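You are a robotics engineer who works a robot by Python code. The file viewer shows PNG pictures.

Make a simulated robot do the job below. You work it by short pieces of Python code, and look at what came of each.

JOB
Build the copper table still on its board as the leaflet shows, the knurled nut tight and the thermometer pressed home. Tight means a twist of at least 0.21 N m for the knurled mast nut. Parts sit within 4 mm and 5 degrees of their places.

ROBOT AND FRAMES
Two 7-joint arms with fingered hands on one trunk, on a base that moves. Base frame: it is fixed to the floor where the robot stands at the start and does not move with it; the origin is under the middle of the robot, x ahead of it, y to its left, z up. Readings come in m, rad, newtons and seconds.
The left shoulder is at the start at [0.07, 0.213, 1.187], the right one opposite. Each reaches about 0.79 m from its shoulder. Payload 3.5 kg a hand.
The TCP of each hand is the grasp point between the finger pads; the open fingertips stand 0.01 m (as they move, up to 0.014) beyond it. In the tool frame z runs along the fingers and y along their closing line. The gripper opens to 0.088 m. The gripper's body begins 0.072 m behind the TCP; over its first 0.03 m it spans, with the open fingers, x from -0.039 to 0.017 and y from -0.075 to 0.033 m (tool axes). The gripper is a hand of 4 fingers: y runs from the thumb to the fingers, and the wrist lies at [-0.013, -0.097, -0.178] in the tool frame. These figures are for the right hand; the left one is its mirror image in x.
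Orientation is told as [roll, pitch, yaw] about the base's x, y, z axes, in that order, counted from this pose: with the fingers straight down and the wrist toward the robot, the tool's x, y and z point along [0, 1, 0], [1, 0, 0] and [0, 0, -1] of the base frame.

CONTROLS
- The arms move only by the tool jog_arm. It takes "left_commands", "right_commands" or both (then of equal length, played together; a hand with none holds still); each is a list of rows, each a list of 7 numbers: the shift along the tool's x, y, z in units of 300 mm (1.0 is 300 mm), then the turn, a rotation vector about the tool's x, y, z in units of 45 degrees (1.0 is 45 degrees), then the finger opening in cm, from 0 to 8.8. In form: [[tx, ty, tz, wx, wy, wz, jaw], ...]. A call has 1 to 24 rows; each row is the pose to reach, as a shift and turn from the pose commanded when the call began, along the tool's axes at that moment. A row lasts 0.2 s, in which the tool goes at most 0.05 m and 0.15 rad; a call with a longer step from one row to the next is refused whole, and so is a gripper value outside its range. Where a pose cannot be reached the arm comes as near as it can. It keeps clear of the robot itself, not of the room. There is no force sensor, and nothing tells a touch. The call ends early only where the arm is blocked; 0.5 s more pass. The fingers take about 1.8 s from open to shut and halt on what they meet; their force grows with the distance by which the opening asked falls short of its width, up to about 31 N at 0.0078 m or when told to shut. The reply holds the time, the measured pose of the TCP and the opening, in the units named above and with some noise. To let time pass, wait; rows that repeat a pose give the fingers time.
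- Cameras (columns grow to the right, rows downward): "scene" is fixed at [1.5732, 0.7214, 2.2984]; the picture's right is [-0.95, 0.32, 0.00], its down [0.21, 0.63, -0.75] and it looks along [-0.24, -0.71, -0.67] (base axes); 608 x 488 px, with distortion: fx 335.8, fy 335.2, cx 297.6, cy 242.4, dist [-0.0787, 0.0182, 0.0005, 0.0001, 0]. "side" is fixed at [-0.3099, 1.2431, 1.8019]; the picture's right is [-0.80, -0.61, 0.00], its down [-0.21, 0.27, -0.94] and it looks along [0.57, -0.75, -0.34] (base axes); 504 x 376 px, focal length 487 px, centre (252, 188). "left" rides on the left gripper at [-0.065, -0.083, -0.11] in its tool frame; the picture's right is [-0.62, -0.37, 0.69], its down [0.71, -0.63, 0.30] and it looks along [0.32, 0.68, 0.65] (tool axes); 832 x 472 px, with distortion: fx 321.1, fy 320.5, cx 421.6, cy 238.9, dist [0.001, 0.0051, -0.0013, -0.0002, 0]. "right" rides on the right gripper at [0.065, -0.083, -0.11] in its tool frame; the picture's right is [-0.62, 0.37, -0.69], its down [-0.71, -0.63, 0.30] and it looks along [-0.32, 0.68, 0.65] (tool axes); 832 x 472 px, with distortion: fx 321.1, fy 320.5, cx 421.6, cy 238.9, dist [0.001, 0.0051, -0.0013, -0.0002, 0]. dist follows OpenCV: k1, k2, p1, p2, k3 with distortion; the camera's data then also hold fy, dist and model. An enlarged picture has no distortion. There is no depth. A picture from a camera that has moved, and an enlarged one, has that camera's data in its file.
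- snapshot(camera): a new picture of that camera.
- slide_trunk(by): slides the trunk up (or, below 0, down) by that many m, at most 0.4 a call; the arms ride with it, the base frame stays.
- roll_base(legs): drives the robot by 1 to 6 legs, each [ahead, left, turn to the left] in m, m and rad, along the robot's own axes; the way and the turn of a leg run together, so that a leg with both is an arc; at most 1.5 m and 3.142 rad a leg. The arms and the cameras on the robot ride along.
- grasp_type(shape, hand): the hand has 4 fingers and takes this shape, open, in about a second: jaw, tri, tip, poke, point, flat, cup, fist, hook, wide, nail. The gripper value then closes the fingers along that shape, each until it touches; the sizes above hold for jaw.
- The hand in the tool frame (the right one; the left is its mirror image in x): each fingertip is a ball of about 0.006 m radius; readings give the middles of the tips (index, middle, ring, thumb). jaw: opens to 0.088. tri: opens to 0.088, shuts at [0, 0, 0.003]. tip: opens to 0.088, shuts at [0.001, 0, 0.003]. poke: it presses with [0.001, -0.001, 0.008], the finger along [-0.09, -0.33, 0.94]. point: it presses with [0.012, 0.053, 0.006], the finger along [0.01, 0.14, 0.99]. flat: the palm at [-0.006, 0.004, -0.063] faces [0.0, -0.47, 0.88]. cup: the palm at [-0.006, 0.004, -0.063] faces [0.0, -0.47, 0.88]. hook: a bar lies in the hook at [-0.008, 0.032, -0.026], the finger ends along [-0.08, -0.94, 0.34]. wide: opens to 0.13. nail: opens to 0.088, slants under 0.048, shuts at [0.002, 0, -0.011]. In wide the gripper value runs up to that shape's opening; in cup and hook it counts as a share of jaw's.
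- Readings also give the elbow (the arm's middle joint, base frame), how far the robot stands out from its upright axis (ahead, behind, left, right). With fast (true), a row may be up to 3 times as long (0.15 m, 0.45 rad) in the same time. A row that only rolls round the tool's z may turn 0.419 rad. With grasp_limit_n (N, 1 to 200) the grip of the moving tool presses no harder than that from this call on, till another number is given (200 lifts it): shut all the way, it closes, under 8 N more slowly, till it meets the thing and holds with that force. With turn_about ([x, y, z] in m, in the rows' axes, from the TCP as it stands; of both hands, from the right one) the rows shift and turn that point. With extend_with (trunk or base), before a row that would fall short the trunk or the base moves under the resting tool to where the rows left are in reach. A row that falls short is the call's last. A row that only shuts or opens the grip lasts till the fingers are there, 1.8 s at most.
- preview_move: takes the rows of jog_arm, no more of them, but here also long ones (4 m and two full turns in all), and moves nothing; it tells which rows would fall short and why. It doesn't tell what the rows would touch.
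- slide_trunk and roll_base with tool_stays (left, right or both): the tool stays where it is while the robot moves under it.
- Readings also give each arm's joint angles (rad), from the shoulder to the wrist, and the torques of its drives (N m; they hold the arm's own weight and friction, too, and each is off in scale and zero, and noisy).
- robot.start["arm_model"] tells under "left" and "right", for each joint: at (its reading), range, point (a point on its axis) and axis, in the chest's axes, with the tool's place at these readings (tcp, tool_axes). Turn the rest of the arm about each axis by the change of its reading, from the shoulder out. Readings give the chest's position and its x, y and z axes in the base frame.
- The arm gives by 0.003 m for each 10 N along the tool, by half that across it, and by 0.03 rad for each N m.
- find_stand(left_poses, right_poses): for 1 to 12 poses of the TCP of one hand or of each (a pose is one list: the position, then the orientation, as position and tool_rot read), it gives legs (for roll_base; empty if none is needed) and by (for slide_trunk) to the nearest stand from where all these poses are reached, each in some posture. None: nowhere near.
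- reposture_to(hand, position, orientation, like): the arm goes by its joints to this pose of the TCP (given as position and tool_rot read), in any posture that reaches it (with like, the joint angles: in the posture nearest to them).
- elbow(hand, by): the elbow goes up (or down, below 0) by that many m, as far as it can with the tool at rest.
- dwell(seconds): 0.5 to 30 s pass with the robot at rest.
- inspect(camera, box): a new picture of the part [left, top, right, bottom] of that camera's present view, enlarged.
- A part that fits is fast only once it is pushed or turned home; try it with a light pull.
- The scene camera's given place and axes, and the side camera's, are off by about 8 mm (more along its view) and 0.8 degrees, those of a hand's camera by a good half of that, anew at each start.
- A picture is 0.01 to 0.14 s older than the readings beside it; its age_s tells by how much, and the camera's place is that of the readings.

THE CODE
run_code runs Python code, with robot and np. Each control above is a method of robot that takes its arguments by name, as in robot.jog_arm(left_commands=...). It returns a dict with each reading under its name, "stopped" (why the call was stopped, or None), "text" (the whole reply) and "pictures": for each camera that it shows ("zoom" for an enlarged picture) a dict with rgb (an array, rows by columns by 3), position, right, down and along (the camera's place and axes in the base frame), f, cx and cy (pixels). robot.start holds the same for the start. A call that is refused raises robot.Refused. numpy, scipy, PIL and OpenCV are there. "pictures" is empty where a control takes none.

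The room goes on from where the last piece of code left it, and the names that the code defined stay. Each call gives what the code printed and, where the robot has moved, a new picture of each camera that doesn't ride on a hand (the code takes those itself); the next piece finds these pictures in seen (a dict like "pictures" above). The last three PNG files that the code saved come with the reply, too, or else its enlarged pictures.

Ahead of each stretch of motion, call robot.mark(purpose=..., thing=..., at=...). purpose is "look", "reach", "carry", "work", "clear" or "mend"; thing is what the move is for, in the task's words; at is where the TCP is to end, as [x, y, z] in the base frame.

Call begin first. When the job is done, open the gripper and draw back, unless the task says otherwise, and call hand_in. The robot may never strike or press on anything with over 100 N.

Request:
begin()

```text
The code runs in /workdir/runs/start0.
t: 0.0
left_position: [0.5354, 0.1743, 1.2267]
left_tool_rot: [0.0, 0.004, -0.001]
left_gripper_width: 0.0876
left_shape: jaw
left_fingertips: [[-0.0055, 0.0489, 0.0026], [0.0088, 0.0499, 0.0033], [0.023, 0.0496, 0.0007], [0.0001, -0.0504, 0.0007]]
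left_joint angles: [2.618, 0.494, 1.007, 1.606, 1.192, -0.337, -0.492]
left_joint torques: [15.71, -1.99, 2.96, -2.77, -0.31, 0.42, 0.11]
left_elbow: [0.2193, 0.3335, 1.4161]
right_position: [0.4419, -0.2886, 0.9841]
right_tool_rot: [0.0, 0.002, 0.001]
right_gripper_width: 0.0876
right_shape: jaw
right_fingertips: [[0.0048, 0.0497, 0.002], [-0.0088, 0.0503, 0.0028], [-0.0234, 0.0503, 0.0], [0.0002, -0.0494, 0.0011]]
right_joint angles: [2.55, -0.086, -0.541, 2.321, -0.567, 0.312, -0.307]
right_joint torques: [10.36, -2.82, -1.75, -2.8, -0.42, 0.42, -0.03]
right_elbow: [0.2541, -0.2024, 1.4175]
trunk travel left (down, up): [-0.75, 0.09]
robot x, y, heading: [-0.0008, -0.0001, -0.001]
stands out: [0.599, 0.265, 0.407, 0.355]
chest position: [0.0042, 0.0001, 1.1867]
chest axes: [[1.0, 0.0, -0.0029], [0.0, 1.0, -0.0001], [0.0029, 0.0001, 1.0]]
at 0 s; pictures: scene, side
```

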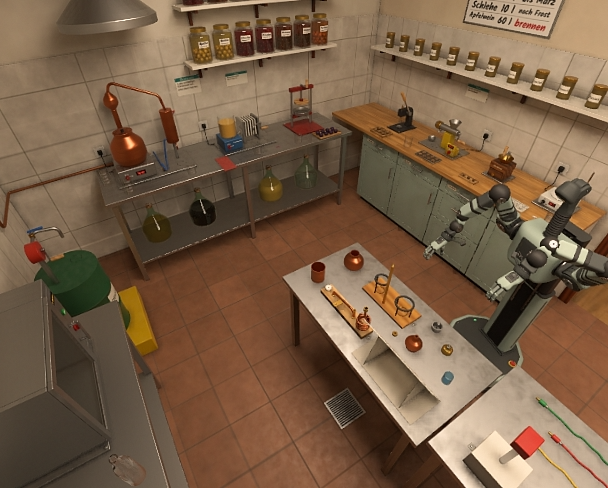

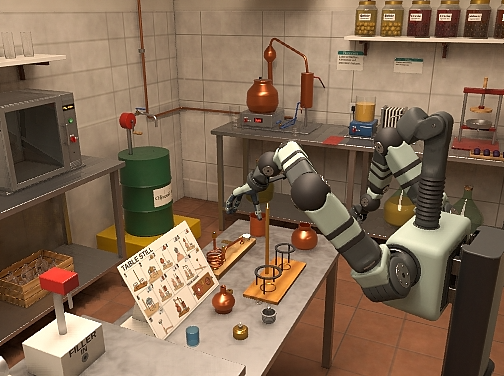

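```python
from PIL import Image
import cv2, json
print(robot.start.keys())
print(json.dumps(robot.start['arm_model']))
def save(p,name):
    Image.fromarray(np.asarray(p['rgb']).astype(np.uint8)).save(name)
r=robot.inspect(camera='side',box=[115,215,225,345]); save(r['pictures']['zoom'],'a.png'); print({k:v for k,v in r['pictures']['zoom'].items() if k!='rgb'}, r['pictures']['zoom']['rgb'].shape)
r=robot.inspect(camera='side',box=[175,205,335,355]); save(r['pictures']['zoom'],'b.png')
r=robot.inspect(camera='scene',box=[300,240,470,400]); save(r['pictures']['zoom'],'c.png')
```

```text
dict_keys(['stopped', 'text', 't', 'left_position', 'left_tool_rot', 'left_gripper_width', 'left_shape', 'left_fingertips', 'left_joint angles', 'left_joint torques', 'left_elbow', 'right_position', 'right_tool_rot', 'right_gripper_width', 'right_shape', 'right_fingertips', 'right_joint angles', 'right_joint torques', 'right_elbow', 'trunk travel left (down, up)', 'robot x, y, heading', 'stands out', 'chest position', 'chest axes', 'pictures', 'arm_model'])
{"left": {"at": [2.61817, 0.49323, 1.00705, 1.60623, 1.19258, -0.33685, -0.49306], "range": [[-1.15192, 2.96706], [-0.40143, 2.56563], [-2.56563, 2.56563], [0.03491, 2.51327], [-1.46608, 1.46608], [-2.00713, 2.00713], [-3.00197, 3.00197]], "point": [[0.0666, 0.1453, 0.0004], [0.0666, 0.2128, 0.0004], [0.1054, 0.2547, 0.068], [0.215, 0.331, 0.2282], [0.3717, 0.1753, 0.2624], [0.4297, 0.1866, 0.2208], [0.4631, 0.1866, 0.1771]], "axis": [[0.0, -1.0, -0.0001], [-0.8675, 0.0, 0.4974], [-0.4381, -0.4734, -0.7642], [0.6074, 0.4707, -0.6399], [0.4613, 0.4467, 0.7666], [0.3767, -0.8809, 0.2866], [-0.6057, -0.0001, 0.7957]], "slides": [false, false, false, false, false, false, false], "tcp": [0.5275, 0.1741, 0.0435], "tool_axes": [[-0.0002, 1.0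, 0.0], [1.0, 0.0002, 0.0048], [0.0048, 0.0, -1.0]]}, "right": {"at": [2.54923, -0.08465, -0.54158, 2.32199, -0.56688, 0.31189, -0.30788], "range": [[-1.15192, 2.96706], [-0.40143, 2.56563], [-2.56563, 2.56563], [0.03491, 2.51327], [-1.46608, 1.46608], [-2.00713, 2.00713], [-3.00197, 3.00197]], "point": [[0.0666, -0.1455, 0.0003], [0.0666, -0.213, 0.0003], [0.1156, -0.2055, 0.0737], [0.2513, -0.2029, 0.232], [0.3131, -0.3072, 0.0443], [0.338, -0.3005, -0.0233], [0.3713, -0.3005, -0.067]], "axis": [[0.0, -1.0, -0.0001], [0.8313, 0.0, -0.5559], [0.5539, 0.0846, 0.8283], [0.3882, 0.8538, -0.3468], [-0.9075, 0.2887, -0.3051], [-0.2414, -0.9529, -0.1837], [0.6057, 0.0, -0.7957]], "slides": [false, false, false, false, false, false, false], "tcp": [0.4357, -0.2878, -0.2006], "tool_axes": [[0.0002, 1.0, 0.0002], [1.0, -0.0002, 0.0049], [0.0049, 0.0002, -1.0]]}}
{'position': array([-0.3099,  1.2431,  1.8019]), 'right': array([-0.7959, -0.6055,  0.    ]), 'down': array([-0.2054,  0.27  , -0.9407]), 'along': array([ 0.5695, -0.7487, -0.3393]), 'f': 1408.8, 'cx': 489.2, 'cy': -78.1, 'age_s': 0.094} (376, 504, 3)
at 0 s; pictures: a.png, b.png, c.png
```

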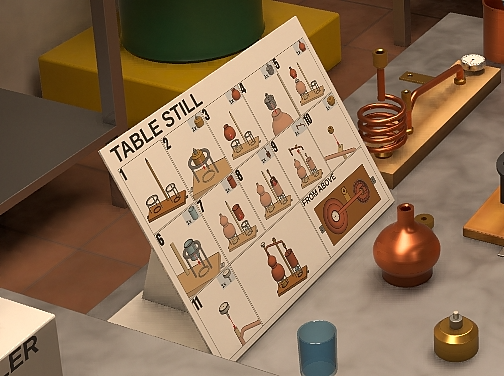

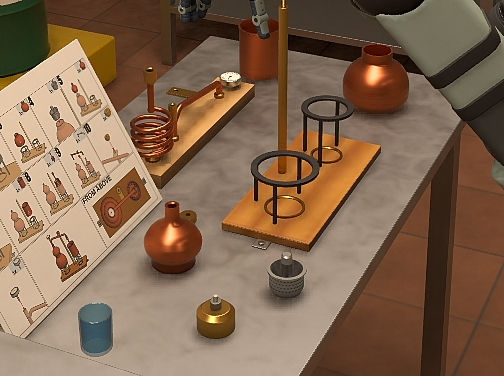

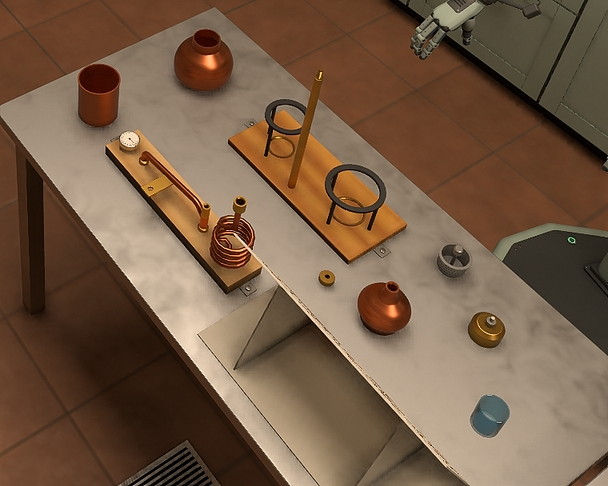

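```python
def up(p,name,s=2):
    im=Image.fromarray(np.asarray(p['rgb']).astype(np.uint8))
    im.resize((int(im.width*s),int(im.height*s)),Image.LANCZOS).save(name)
r=robot.snapshot(camera='left'); save(r['pictures']['left'],'a.png'); print({k:v for k,v in r['pictures']['left'].items() if k!='rgb'})
r=robot.snapshot(camera='right'); save(r['pictures']['right'],'b.png')
r=robot.inspect(camera='side',box=[125,235,205,295]); up(r['pictures']['zoom'],'c.png',2.5)
```

```text
{'position': array([0.4519, 0.1084, 1.3371]), 'right': array([-0.368 , -0.6202, -0.6928]), 'down': array([-0.6315,  0.7136, -0.3034]), 'along': array([ 0.6826,  0.3258, -0.6543]), 'f': 321.1, 'cx': 421.6, 'cy': 238.9, 'fy': 320.5, 'dist': array([ 0.001 ,  0.0051, -0.0013, -0.0002,  0.    ]), 'model': 'radial', 'age_s': 0.107}
at 0 s; pictures: a.png, b.png, c.png
```

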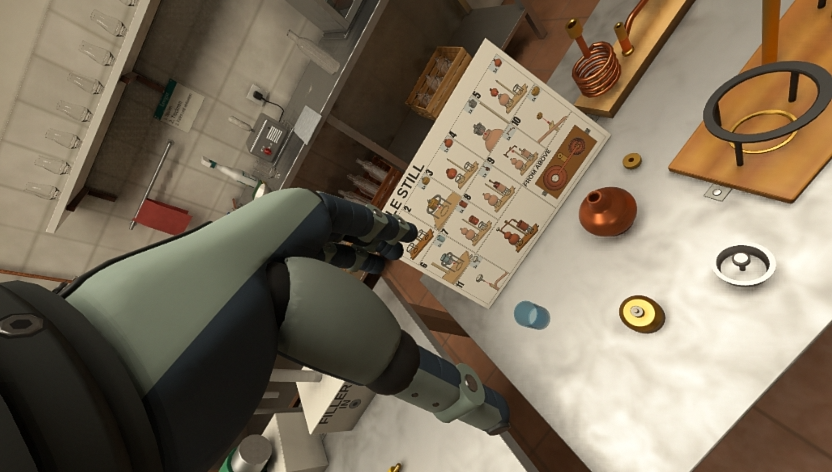

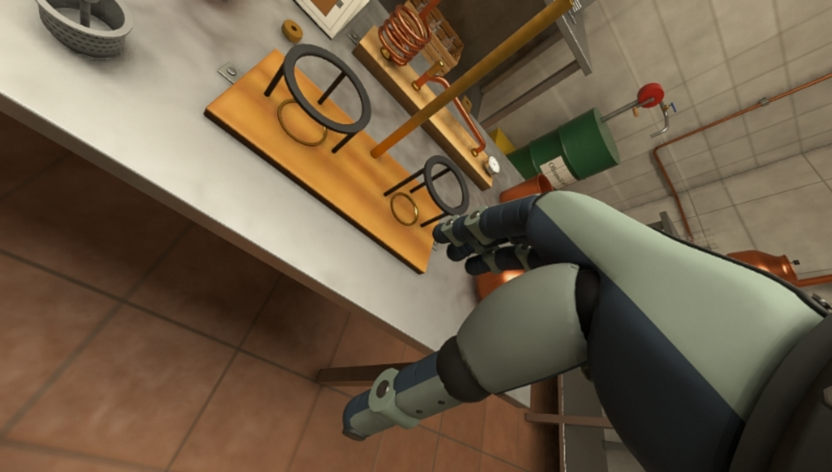

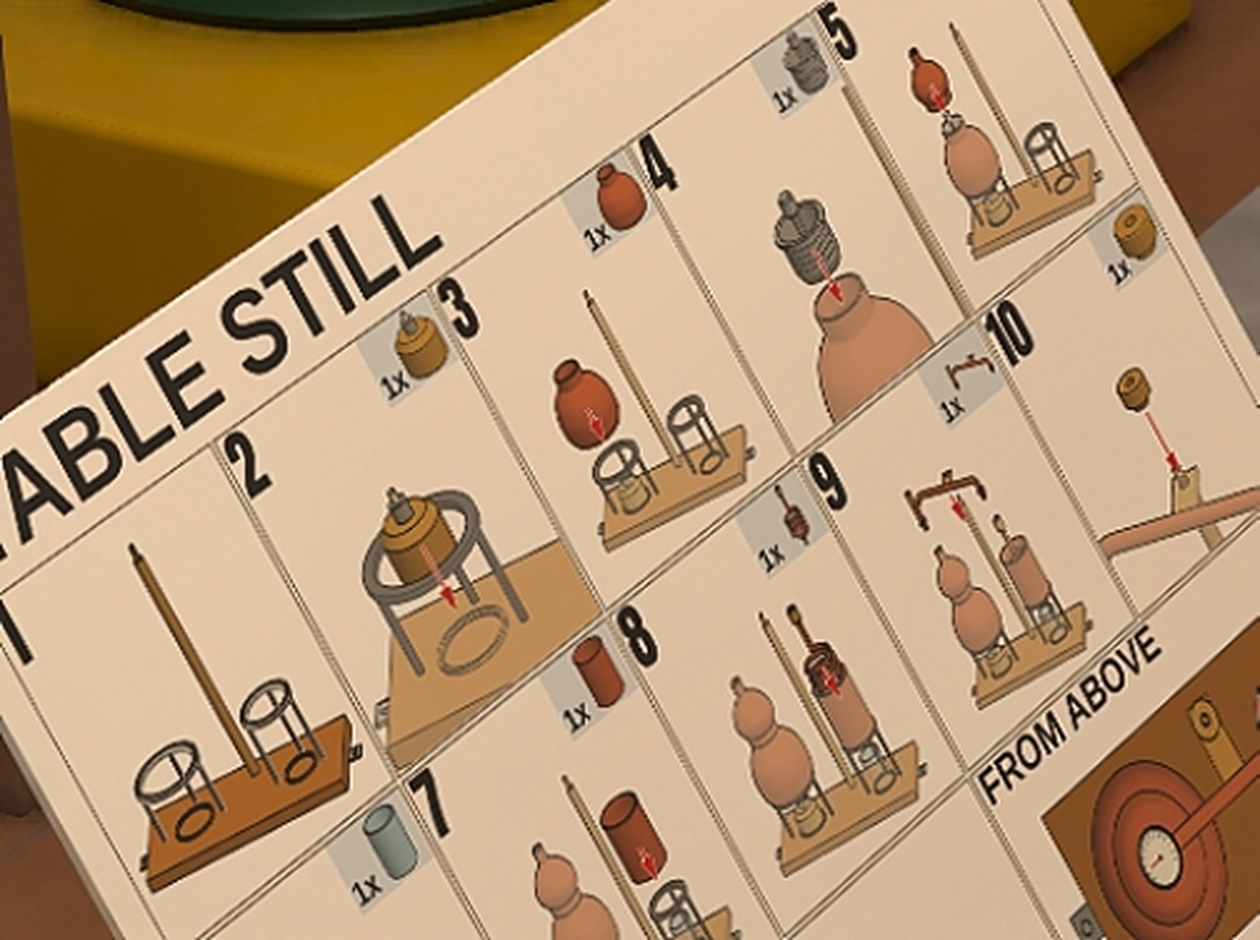

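```python
def proj(p,X):
    X=np.atleast_2d(np.asarray(X,float))-p['position']
    x=X@p['right']/(X@p['along']); y=X@p['down']/(X@p['along'])
    if p.get('dist') is not None:
        k1,k2,p1,p2,k3=p['dist']; r2=x*x+y*y; s=1+k1*r2+k2*r2*r2+k3*r2**3
        x,y=x*s+2*p1*x*y+p2*(r2+2*x*x), y*s+p1*(r2+2*y*y)+2*p2*x*y
    return np.c_[x*p['f']+p['cx'], y*p.get('fy',p['f'])+p['cy']]
def ray(p,uv):
    u,v=uv
    x=(u-p['cx'])/p['f']; y=(v-p['cy'])/p.get('fy',p['f'])
    if p.get('dist') is not None:
        K=np.eye(3)
        x,y=cv2.undistortPoints(np.array([[[x,y]]],float),K,np.array(p['dist'],float)).ravel()
    d=x*np.asarray(p['right'])+y*np.asarray(p['down'])+np.asarray(p['along'])
    return np.asarray(p['position'],float), d/np.linalg.norm(d)
def onz(p,uv,z):
    o,d=ray(p,uv); return o+d*(z-o[2])/d[2]
def tri(obs):
    A=np.zeros((3,3));b=np.zeros(3);rs=[]
    for p,uv in obs:
        o,d=ray(p,uv);M=np.eye(3)-np.outer(d,d);A+=M;b+=M@o;rs.append((o,M))
    X=np.linalg.solve(A,b)
    return X,[np.linalg.norm(M@(X-o)) for o,M in rs]
def zoom(cam,box):
    return robot.inspect(camera=cam,box=[int(b) for b in box])['pictures']['zoom']
def mosaic(cam, boxes, H, size):
    # H: output px -> picture px of the plain camera
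    base=robot.snapshot(camera=cam)['pictures'][cam]
    W,Hh=size
    u,v=np.meshgrid(np.arange(W),np.arange(Hh))
    q=cv2.perspectiveTransform(np.c_[u.ravel(),v.ravel()].astype(float)[None],H)[0]
    x=(q[:,0]-base['cx'])/base['f'];y=(q[:,1]-base['cy'])/base.get('fy',base['f'])
    D=x[:,None]*base['right']+y[:,None]*base['down']+base['along']
    out=np.zeros((Hh*W,3));wt=np.zeros(Hh*W)
    for b in boxes:
        z=zoom(cam,b)
        uv=proj(z,D+z['position']).astype(np.float32)
        h,w=z['rgb'].shape[:2]
        im=cv2.remap(np.asarray(z['rgb']).astype(np.uint8),uv[:,0].reshape(Hh,W),uv[:,1].reshape(Hh,W),cv2.INTER_CUBIC).reshape(-1,3)
        m=np.clip(np.minimum(np.minimum(uv[:,0]-1,w-2-uv[:,0]),np.minimum(uv[:,1]-1,h-2-uv[:,1]))/10,0,1)
        out+=im*m[:,None];wt+=m
    return (out/np.maximum(wt,1e-6)[:,None]).reshape(Hh,W,3).clip(0,255).astype(np.uint8)
W,Hh=1500,1100
src=np.float32([[0,0],[W,0],[W,Hh],[0,Hh]])
dst=np.float32([[376,227],[487,38],[611,135],[488,308]])
H=cv2.getPerspectiveTransform(src,dst)
boxes=[[x,y,x+138,y+78] for x in (370,470) for y in (30,90,150,210,250)]
m=mosaic('left',boxes,H,(W,Hh)); Image.fromarray(m).save('a.png')
# side
def z2b(u,v): return [(u-489.2)/1408.8*487+252,(v+78.1)/1408.8*487+188]
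dst=np.float32([z2b(99,150),z2b(297,16),z2b(396,205),z2b(230,368)])
print(dst)
H=cv2.getPerspectiveTransform(src,dst)
boxes=[[x,y,x+84,y+62] for x in (110,145) for y in (215,255,290)]
m=mosaic('side',boxes,H,(W,Hh)); Image.fromarray(m).save('b.png')
```

```text
[[117.114   266.8506 ]
 [185.55948 220.52888]
 [219.78223 285.86322]
 [162.39864 342.20975]]
at 0 s; pictures: a.png, b.png
```

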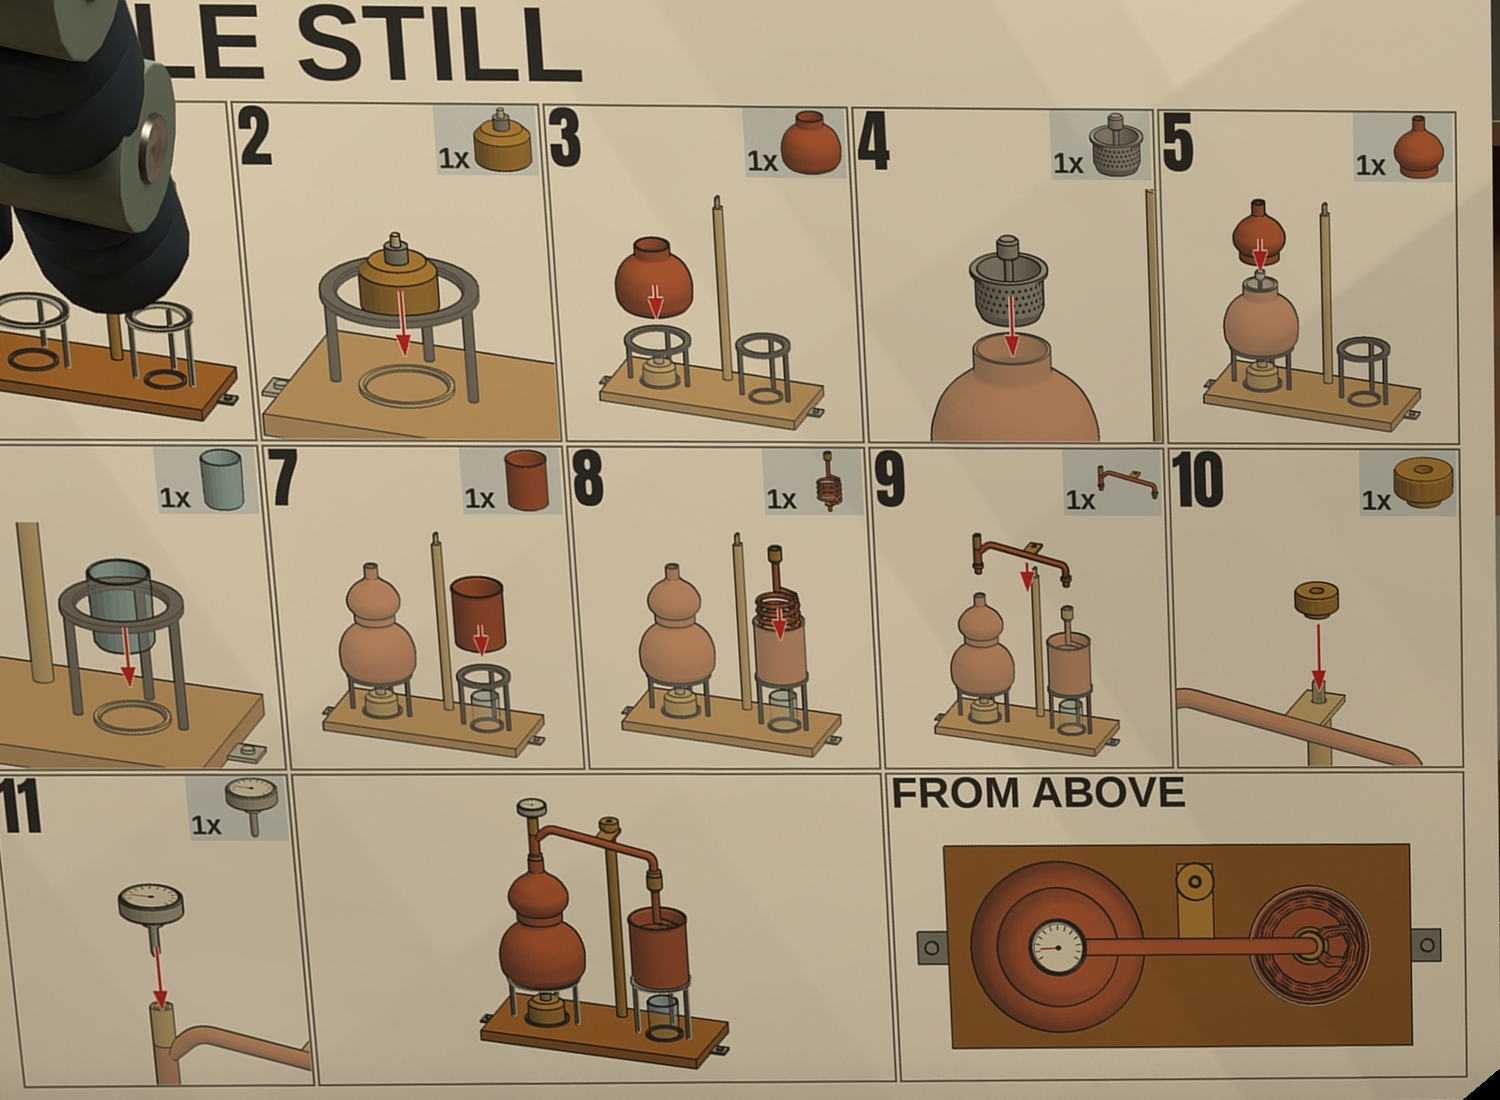

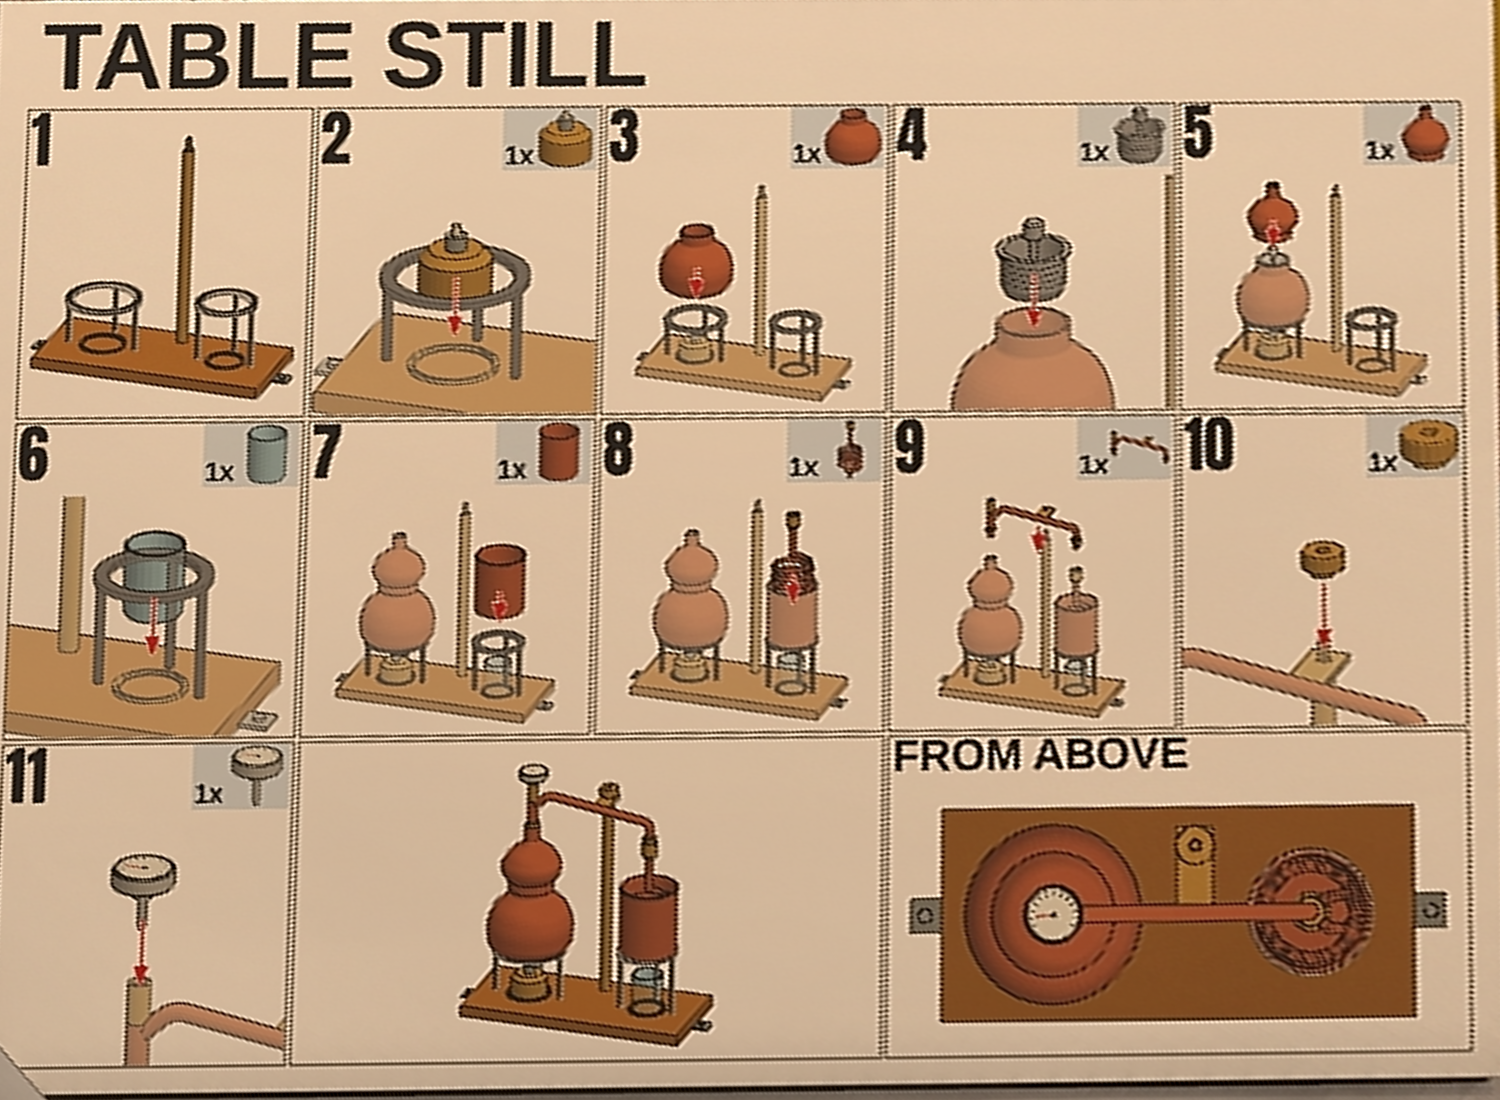

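```python
S0={c:robot.snapshot(camera=c)['pictures'][c] for c in ['scene','side','left','right']}
def virt(cam,center,half,size=1000,n=None,base=None,updir=(0,0,1)):
    """virtual upright pinhole camera looking at a 3D point; half = half width in m at that distance; mosaic of zooms"""
    b=robot.snapshot(camera=cam)['pictures'][cam]
    c=np.asarray(center,float); al=c-b['position']; dist=np.linalg.norm(al); al/=dist
    rt=np.cross(al,updir); rt/=np.linalg.norm(rt); dn=np.cross(al,rt)
    if np.isscalar(half): half=(half,half)
    W=size; Hh=int(size*half[1]/half[0])
    f=W/2/(half[0]/dist)
    V=dict(position=np.array(b['position']),right=rt,down=dn,along=al,f=f,cx=(W-1)/2,cy=(Hh-1)/2,cam=cam,base={k:v for k,v in b.items() if k!='rgb'})
    u,v=np.meshgrid(np.arange(W),np.arange(Hh))
    D=((u.ravel()-V['cx'])/f)[:,None]*rt+((v.ravel()-V['cy'])/f)[:,None]*dn+al
    q=proj(b,D+b['position']); h0,w0=b['rgb'].shape[:2]
    x0,y0=np.clip(q.min(0)-3,0,[w0,h0]); x1,y1=np.clip(q.max(0)+3,0,[w0,h0])
    mag=np.clip(f/b['f'],1,6)
    bw,bh=w0/mag,h0/mag
    nx=max(1,int(np.ceil((x1-x0-bw)/(bw*0.85)))+1); ny=max(1,int(np.ceil((y1-y0-bh)/(bh*0.85)))+1)
    xs=np.linspace(x0,x1-bw,nx) if nx>1 else [(x0+x1-bw)/2]
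    ys=np.linspace(y0,y1-bh,ny) if ny>1 else [(y0+y1-bh)/2]
    out=np.zeros((Hh*W,3));wt=np.zeros(Hh*W)
    for x in xs:
        for y in ys:
            x=np.clip(x,0,w0-bw); y=np.clip(y,0,h0-bh)
            z=zoom(cam,[x,y,x+bw,y+bh])
            uv=proj(z,D+z['position']).astype(np.float32)
            h,w=z['rgb'].shape[:2]
            im=cv2.remap(np.asarray(z['rgb']).astype(np.uint8),uv[:,0].reshape(Hh,W),uv[:,1].reshape(Hh,W),cv2.INTER_CUBIC).reshape(-1,3)
            m=np.clip(np.minimum(np.minimum(uv[:,0]-1,w-2-uv[:,0]),np.minimum(uv[:,1]-1,h-2-uv[:,1]))/10,0,1)
            out+=im*m[:,None];wt+=m
    V['rgb']=(out/np.maximum(wt,1e-6)[:,None]).reshape(Hh,W,3).clip(0,255).astype(np.uint8)
    return V
# mast foot and top
def zc(box,u,v,cam):
    pass
print(tri([(S0['right'],(376,154)),(S0['side'],(264.5,260)),(S0['scene'],(381.5,302))]))
print(tri([(S0['right'],(292,31)),(S0['left'],(632,160)),(S0['scene'],(394.5,333.5))]))
```

```text
(array([ 0.74468186, -0.24591331,  0.79764204]), [np.float64(0.02212874383607242), np.float64(0.023670771694855583), np.float64(0.0036691849936715906)])
(array([ 0.77623206, -0.04392051,  0.77000454]), [np.float64(0.009279639514740905), np.float64(0.012887291026133476), np.float64(0.007283521965017303)])
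at 0 s; pictures: none, as the robot has not moved
```

```python
V={}
for c,n in zip(['scene','side','right'],'abc'):
    V['board',c]=virt(c,[0.72,-0.24,0.92],(0.26,0.22),size=1400); save(V['board',c],n+'.png')
```

```text
at 0 s; pictures: a.png, b.png, c.png
```

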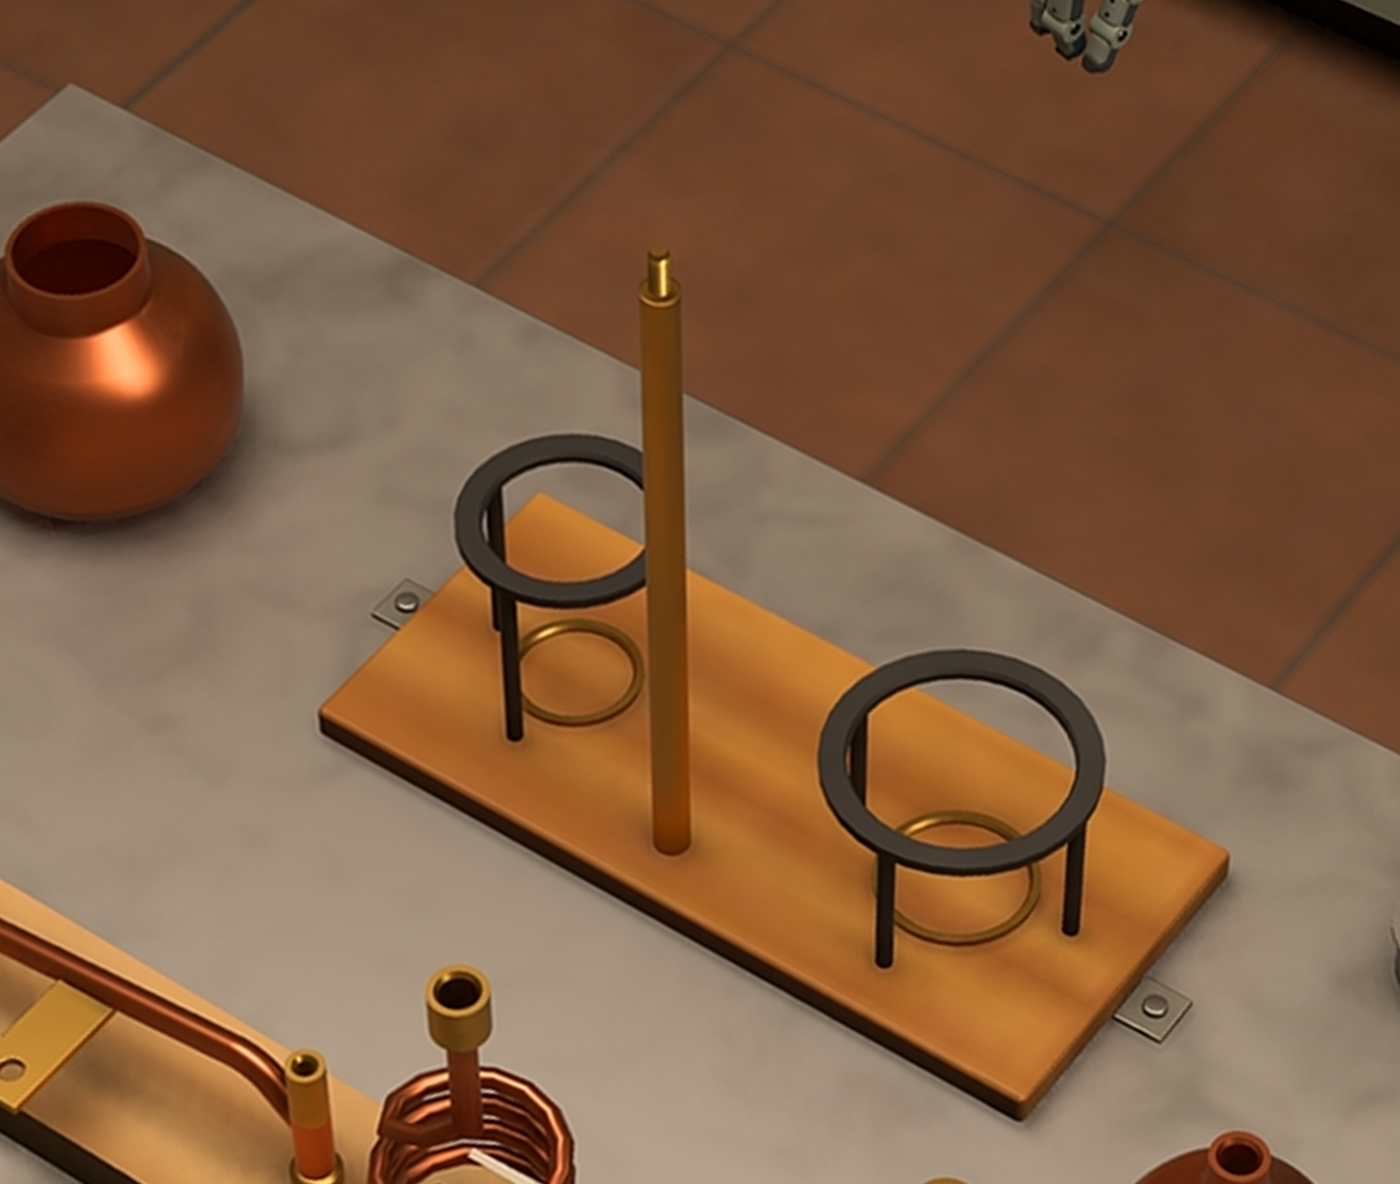

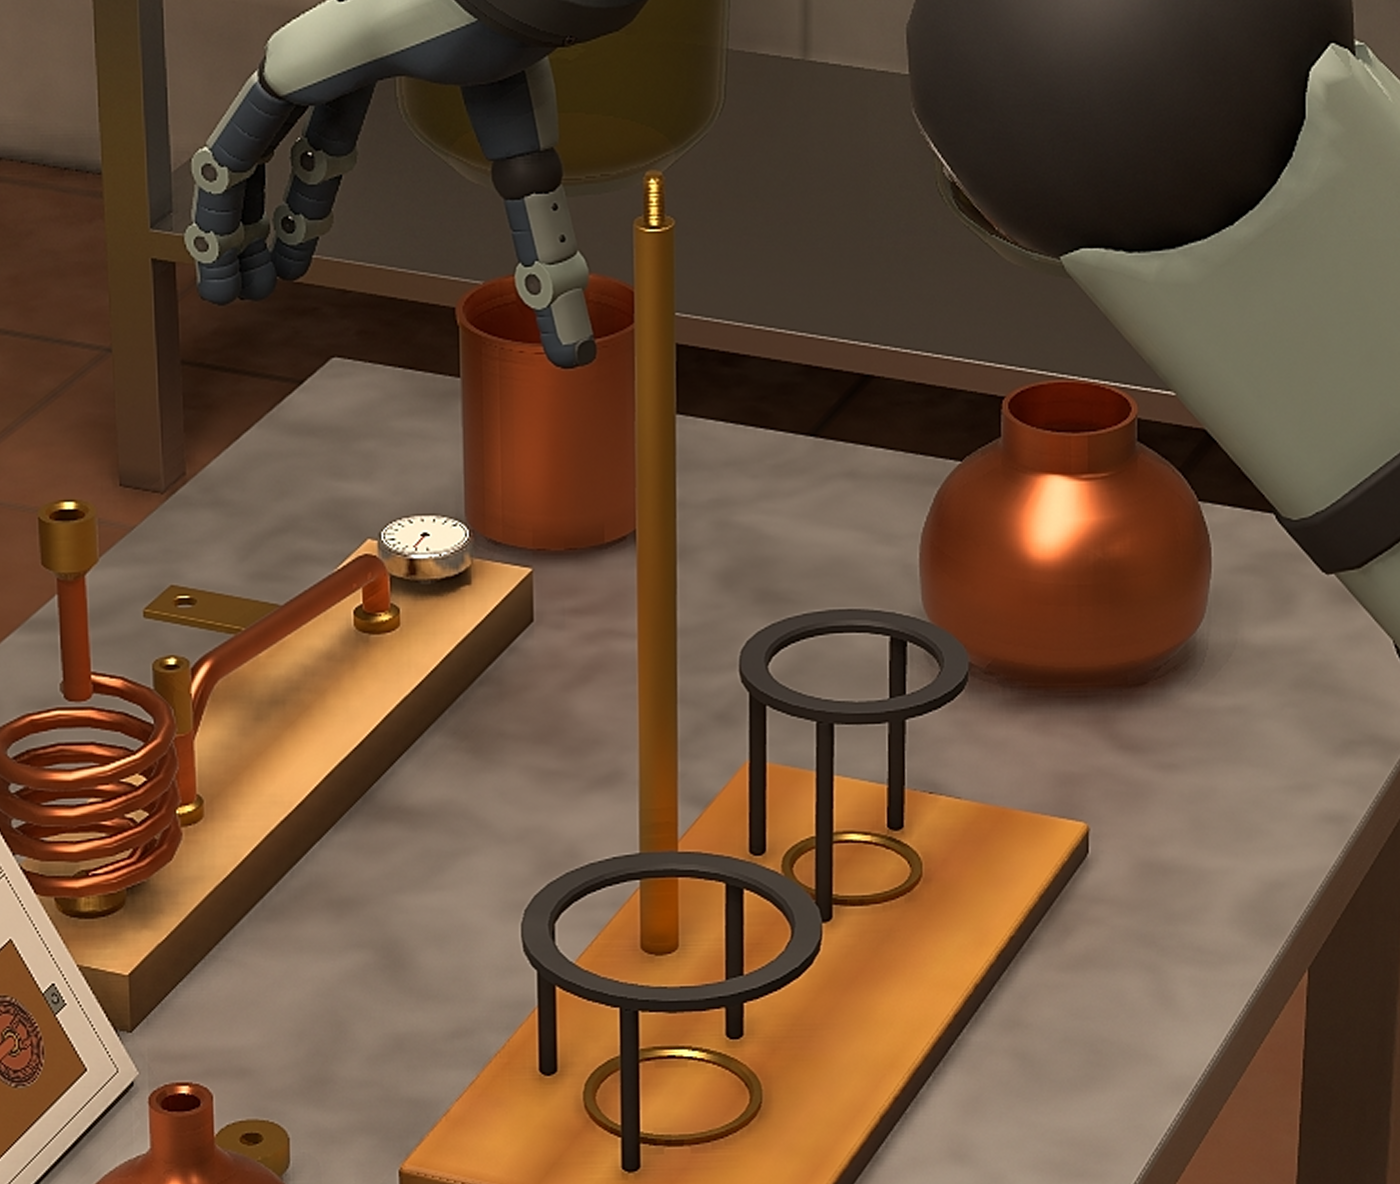

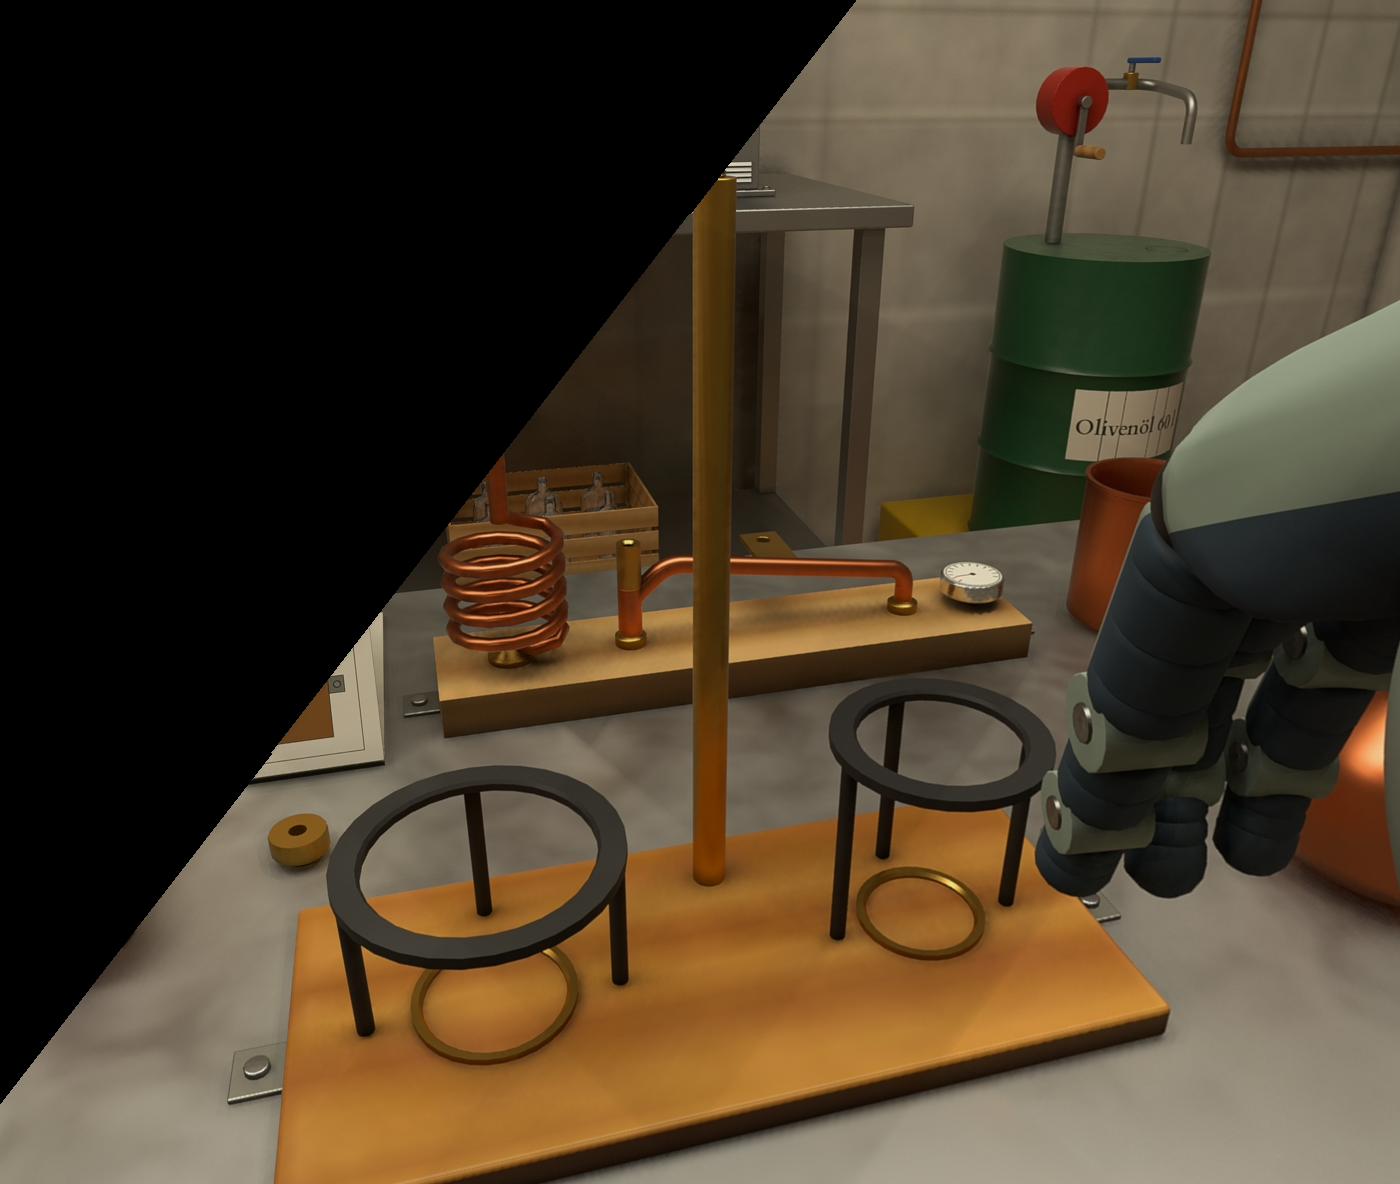

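```python
for c,n in zip(['scene','side','left'],'abc'):
    V['parts',c]=virt(c,[0.68,0.06,0.79],(0.24,0.18),size=1400); save(V['parts',c],n+'.png')
```

```text
at 0 s; pictures: a.png, b.png, c.png
```

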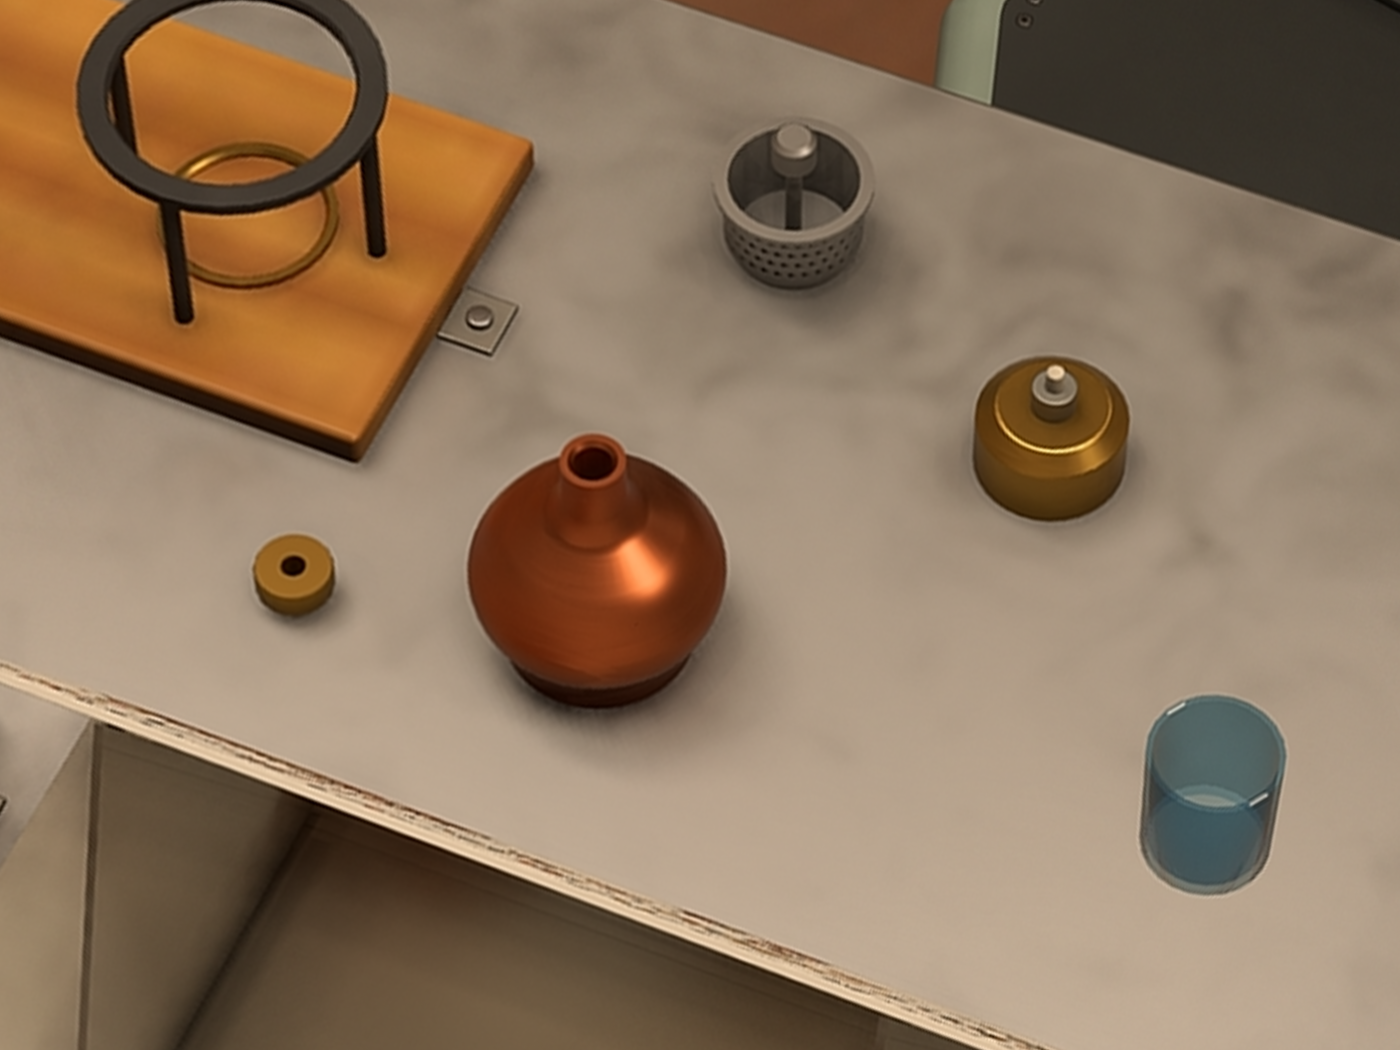

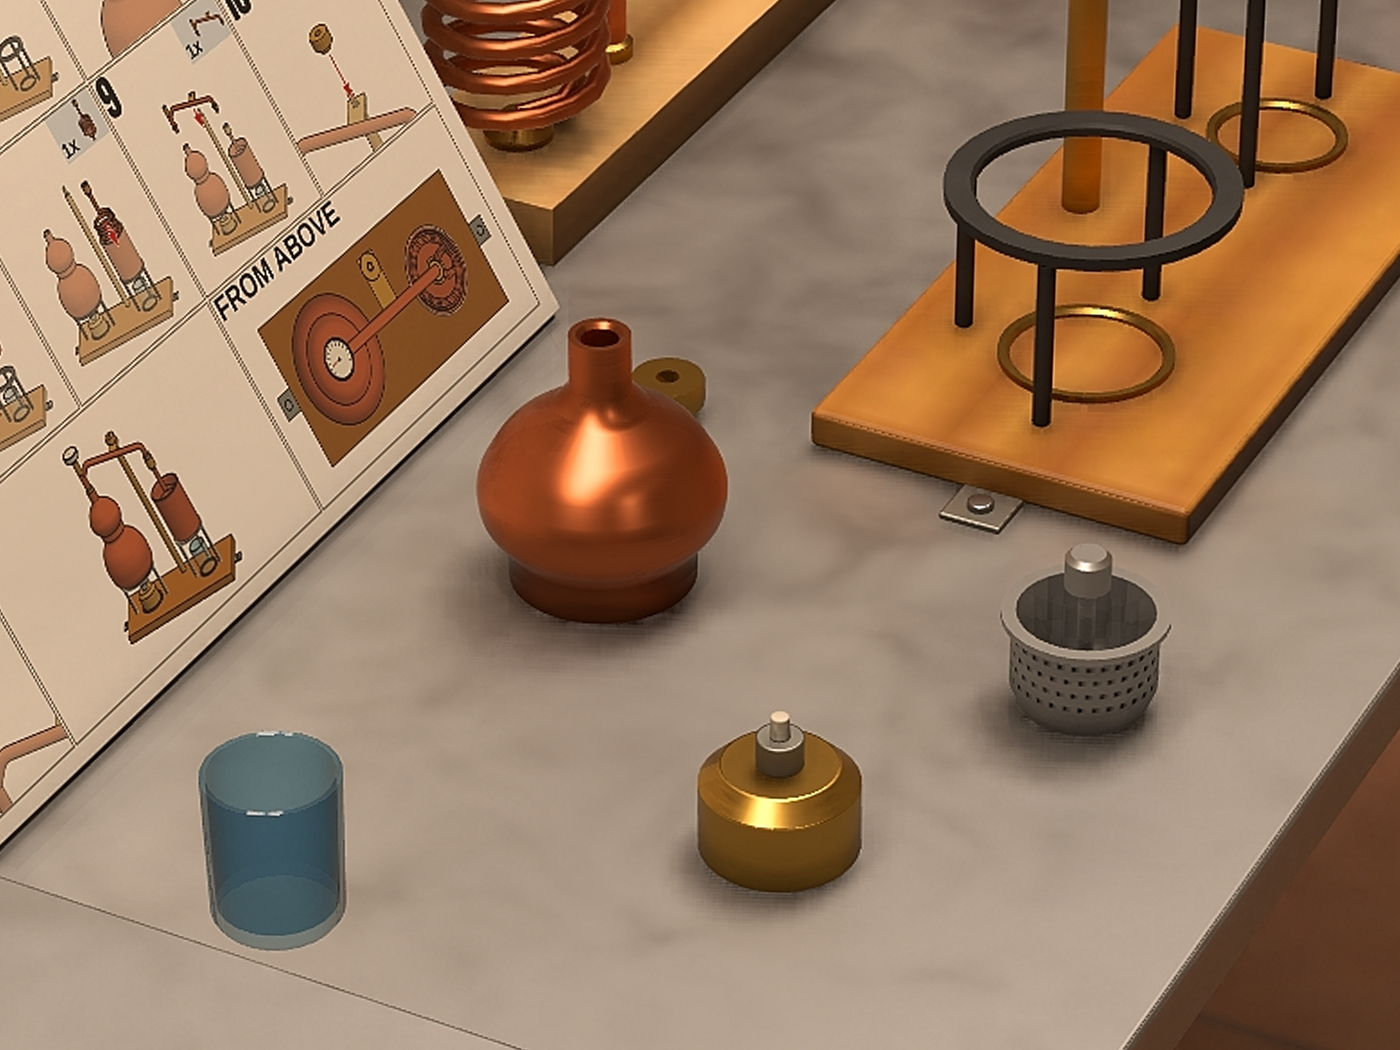

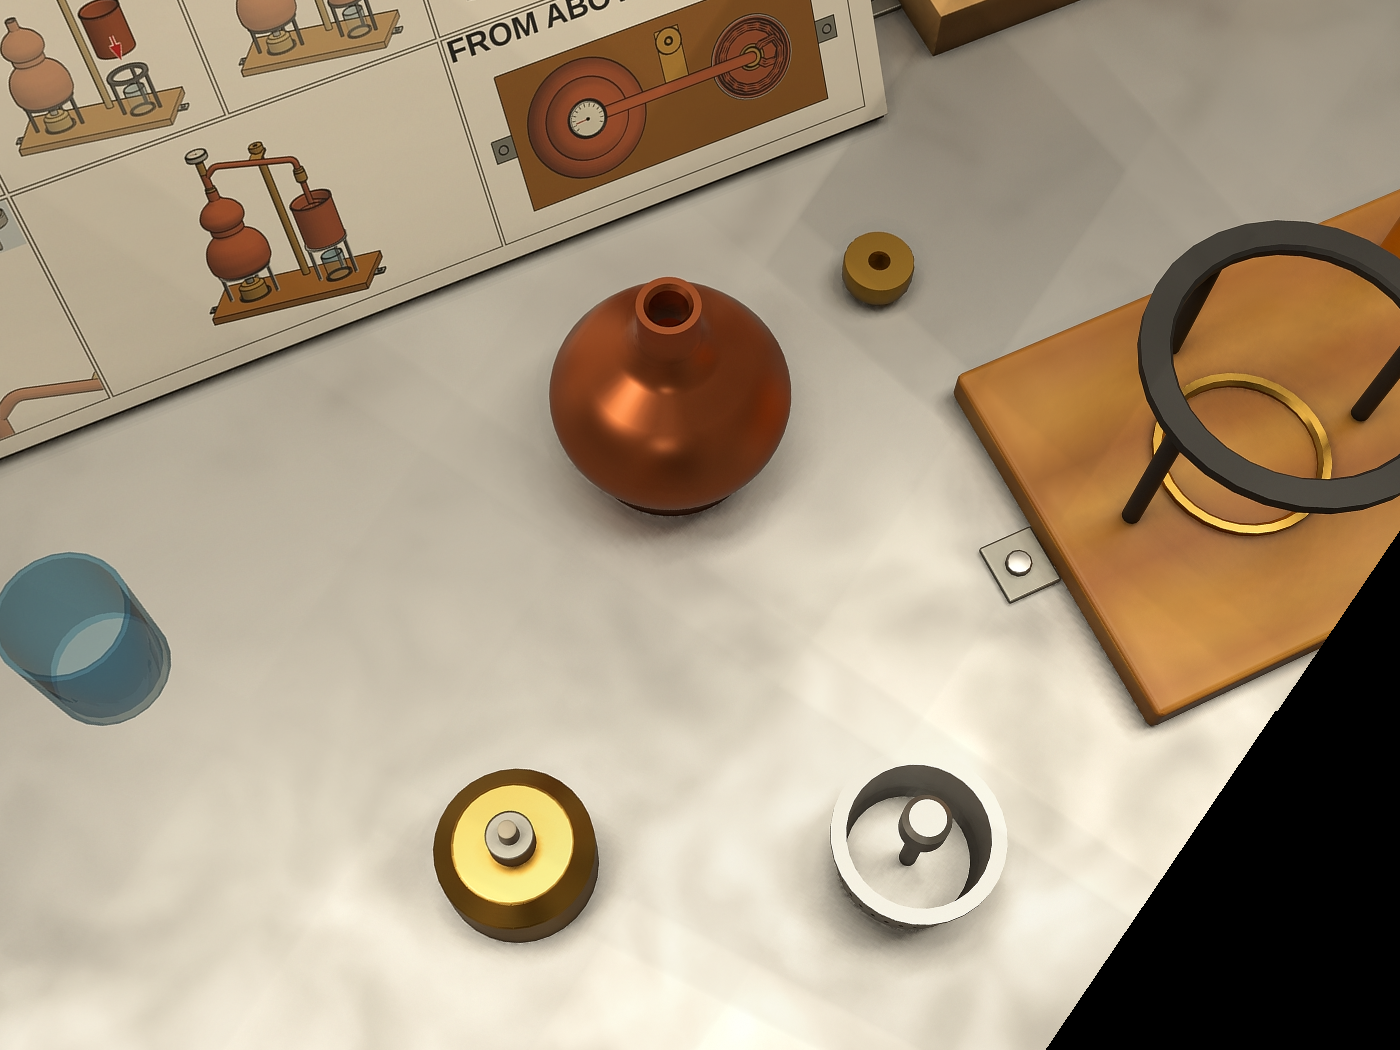

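```python
for c,n in zip(['scene','right'],'ab'):
    V['rack',c]=virt(c,[0.93,-0.33,0.83],(0.28,0.2),size=1500); save(V['rack',c],n+'.png')
V['board','left']=virt('left',[0.78,-0.17,0.85],(0.24,0.22),size=1400); save(V['board','left'],'c.png')
```

```text
at 0 s; pictures: a.png, b.png, c.png
```

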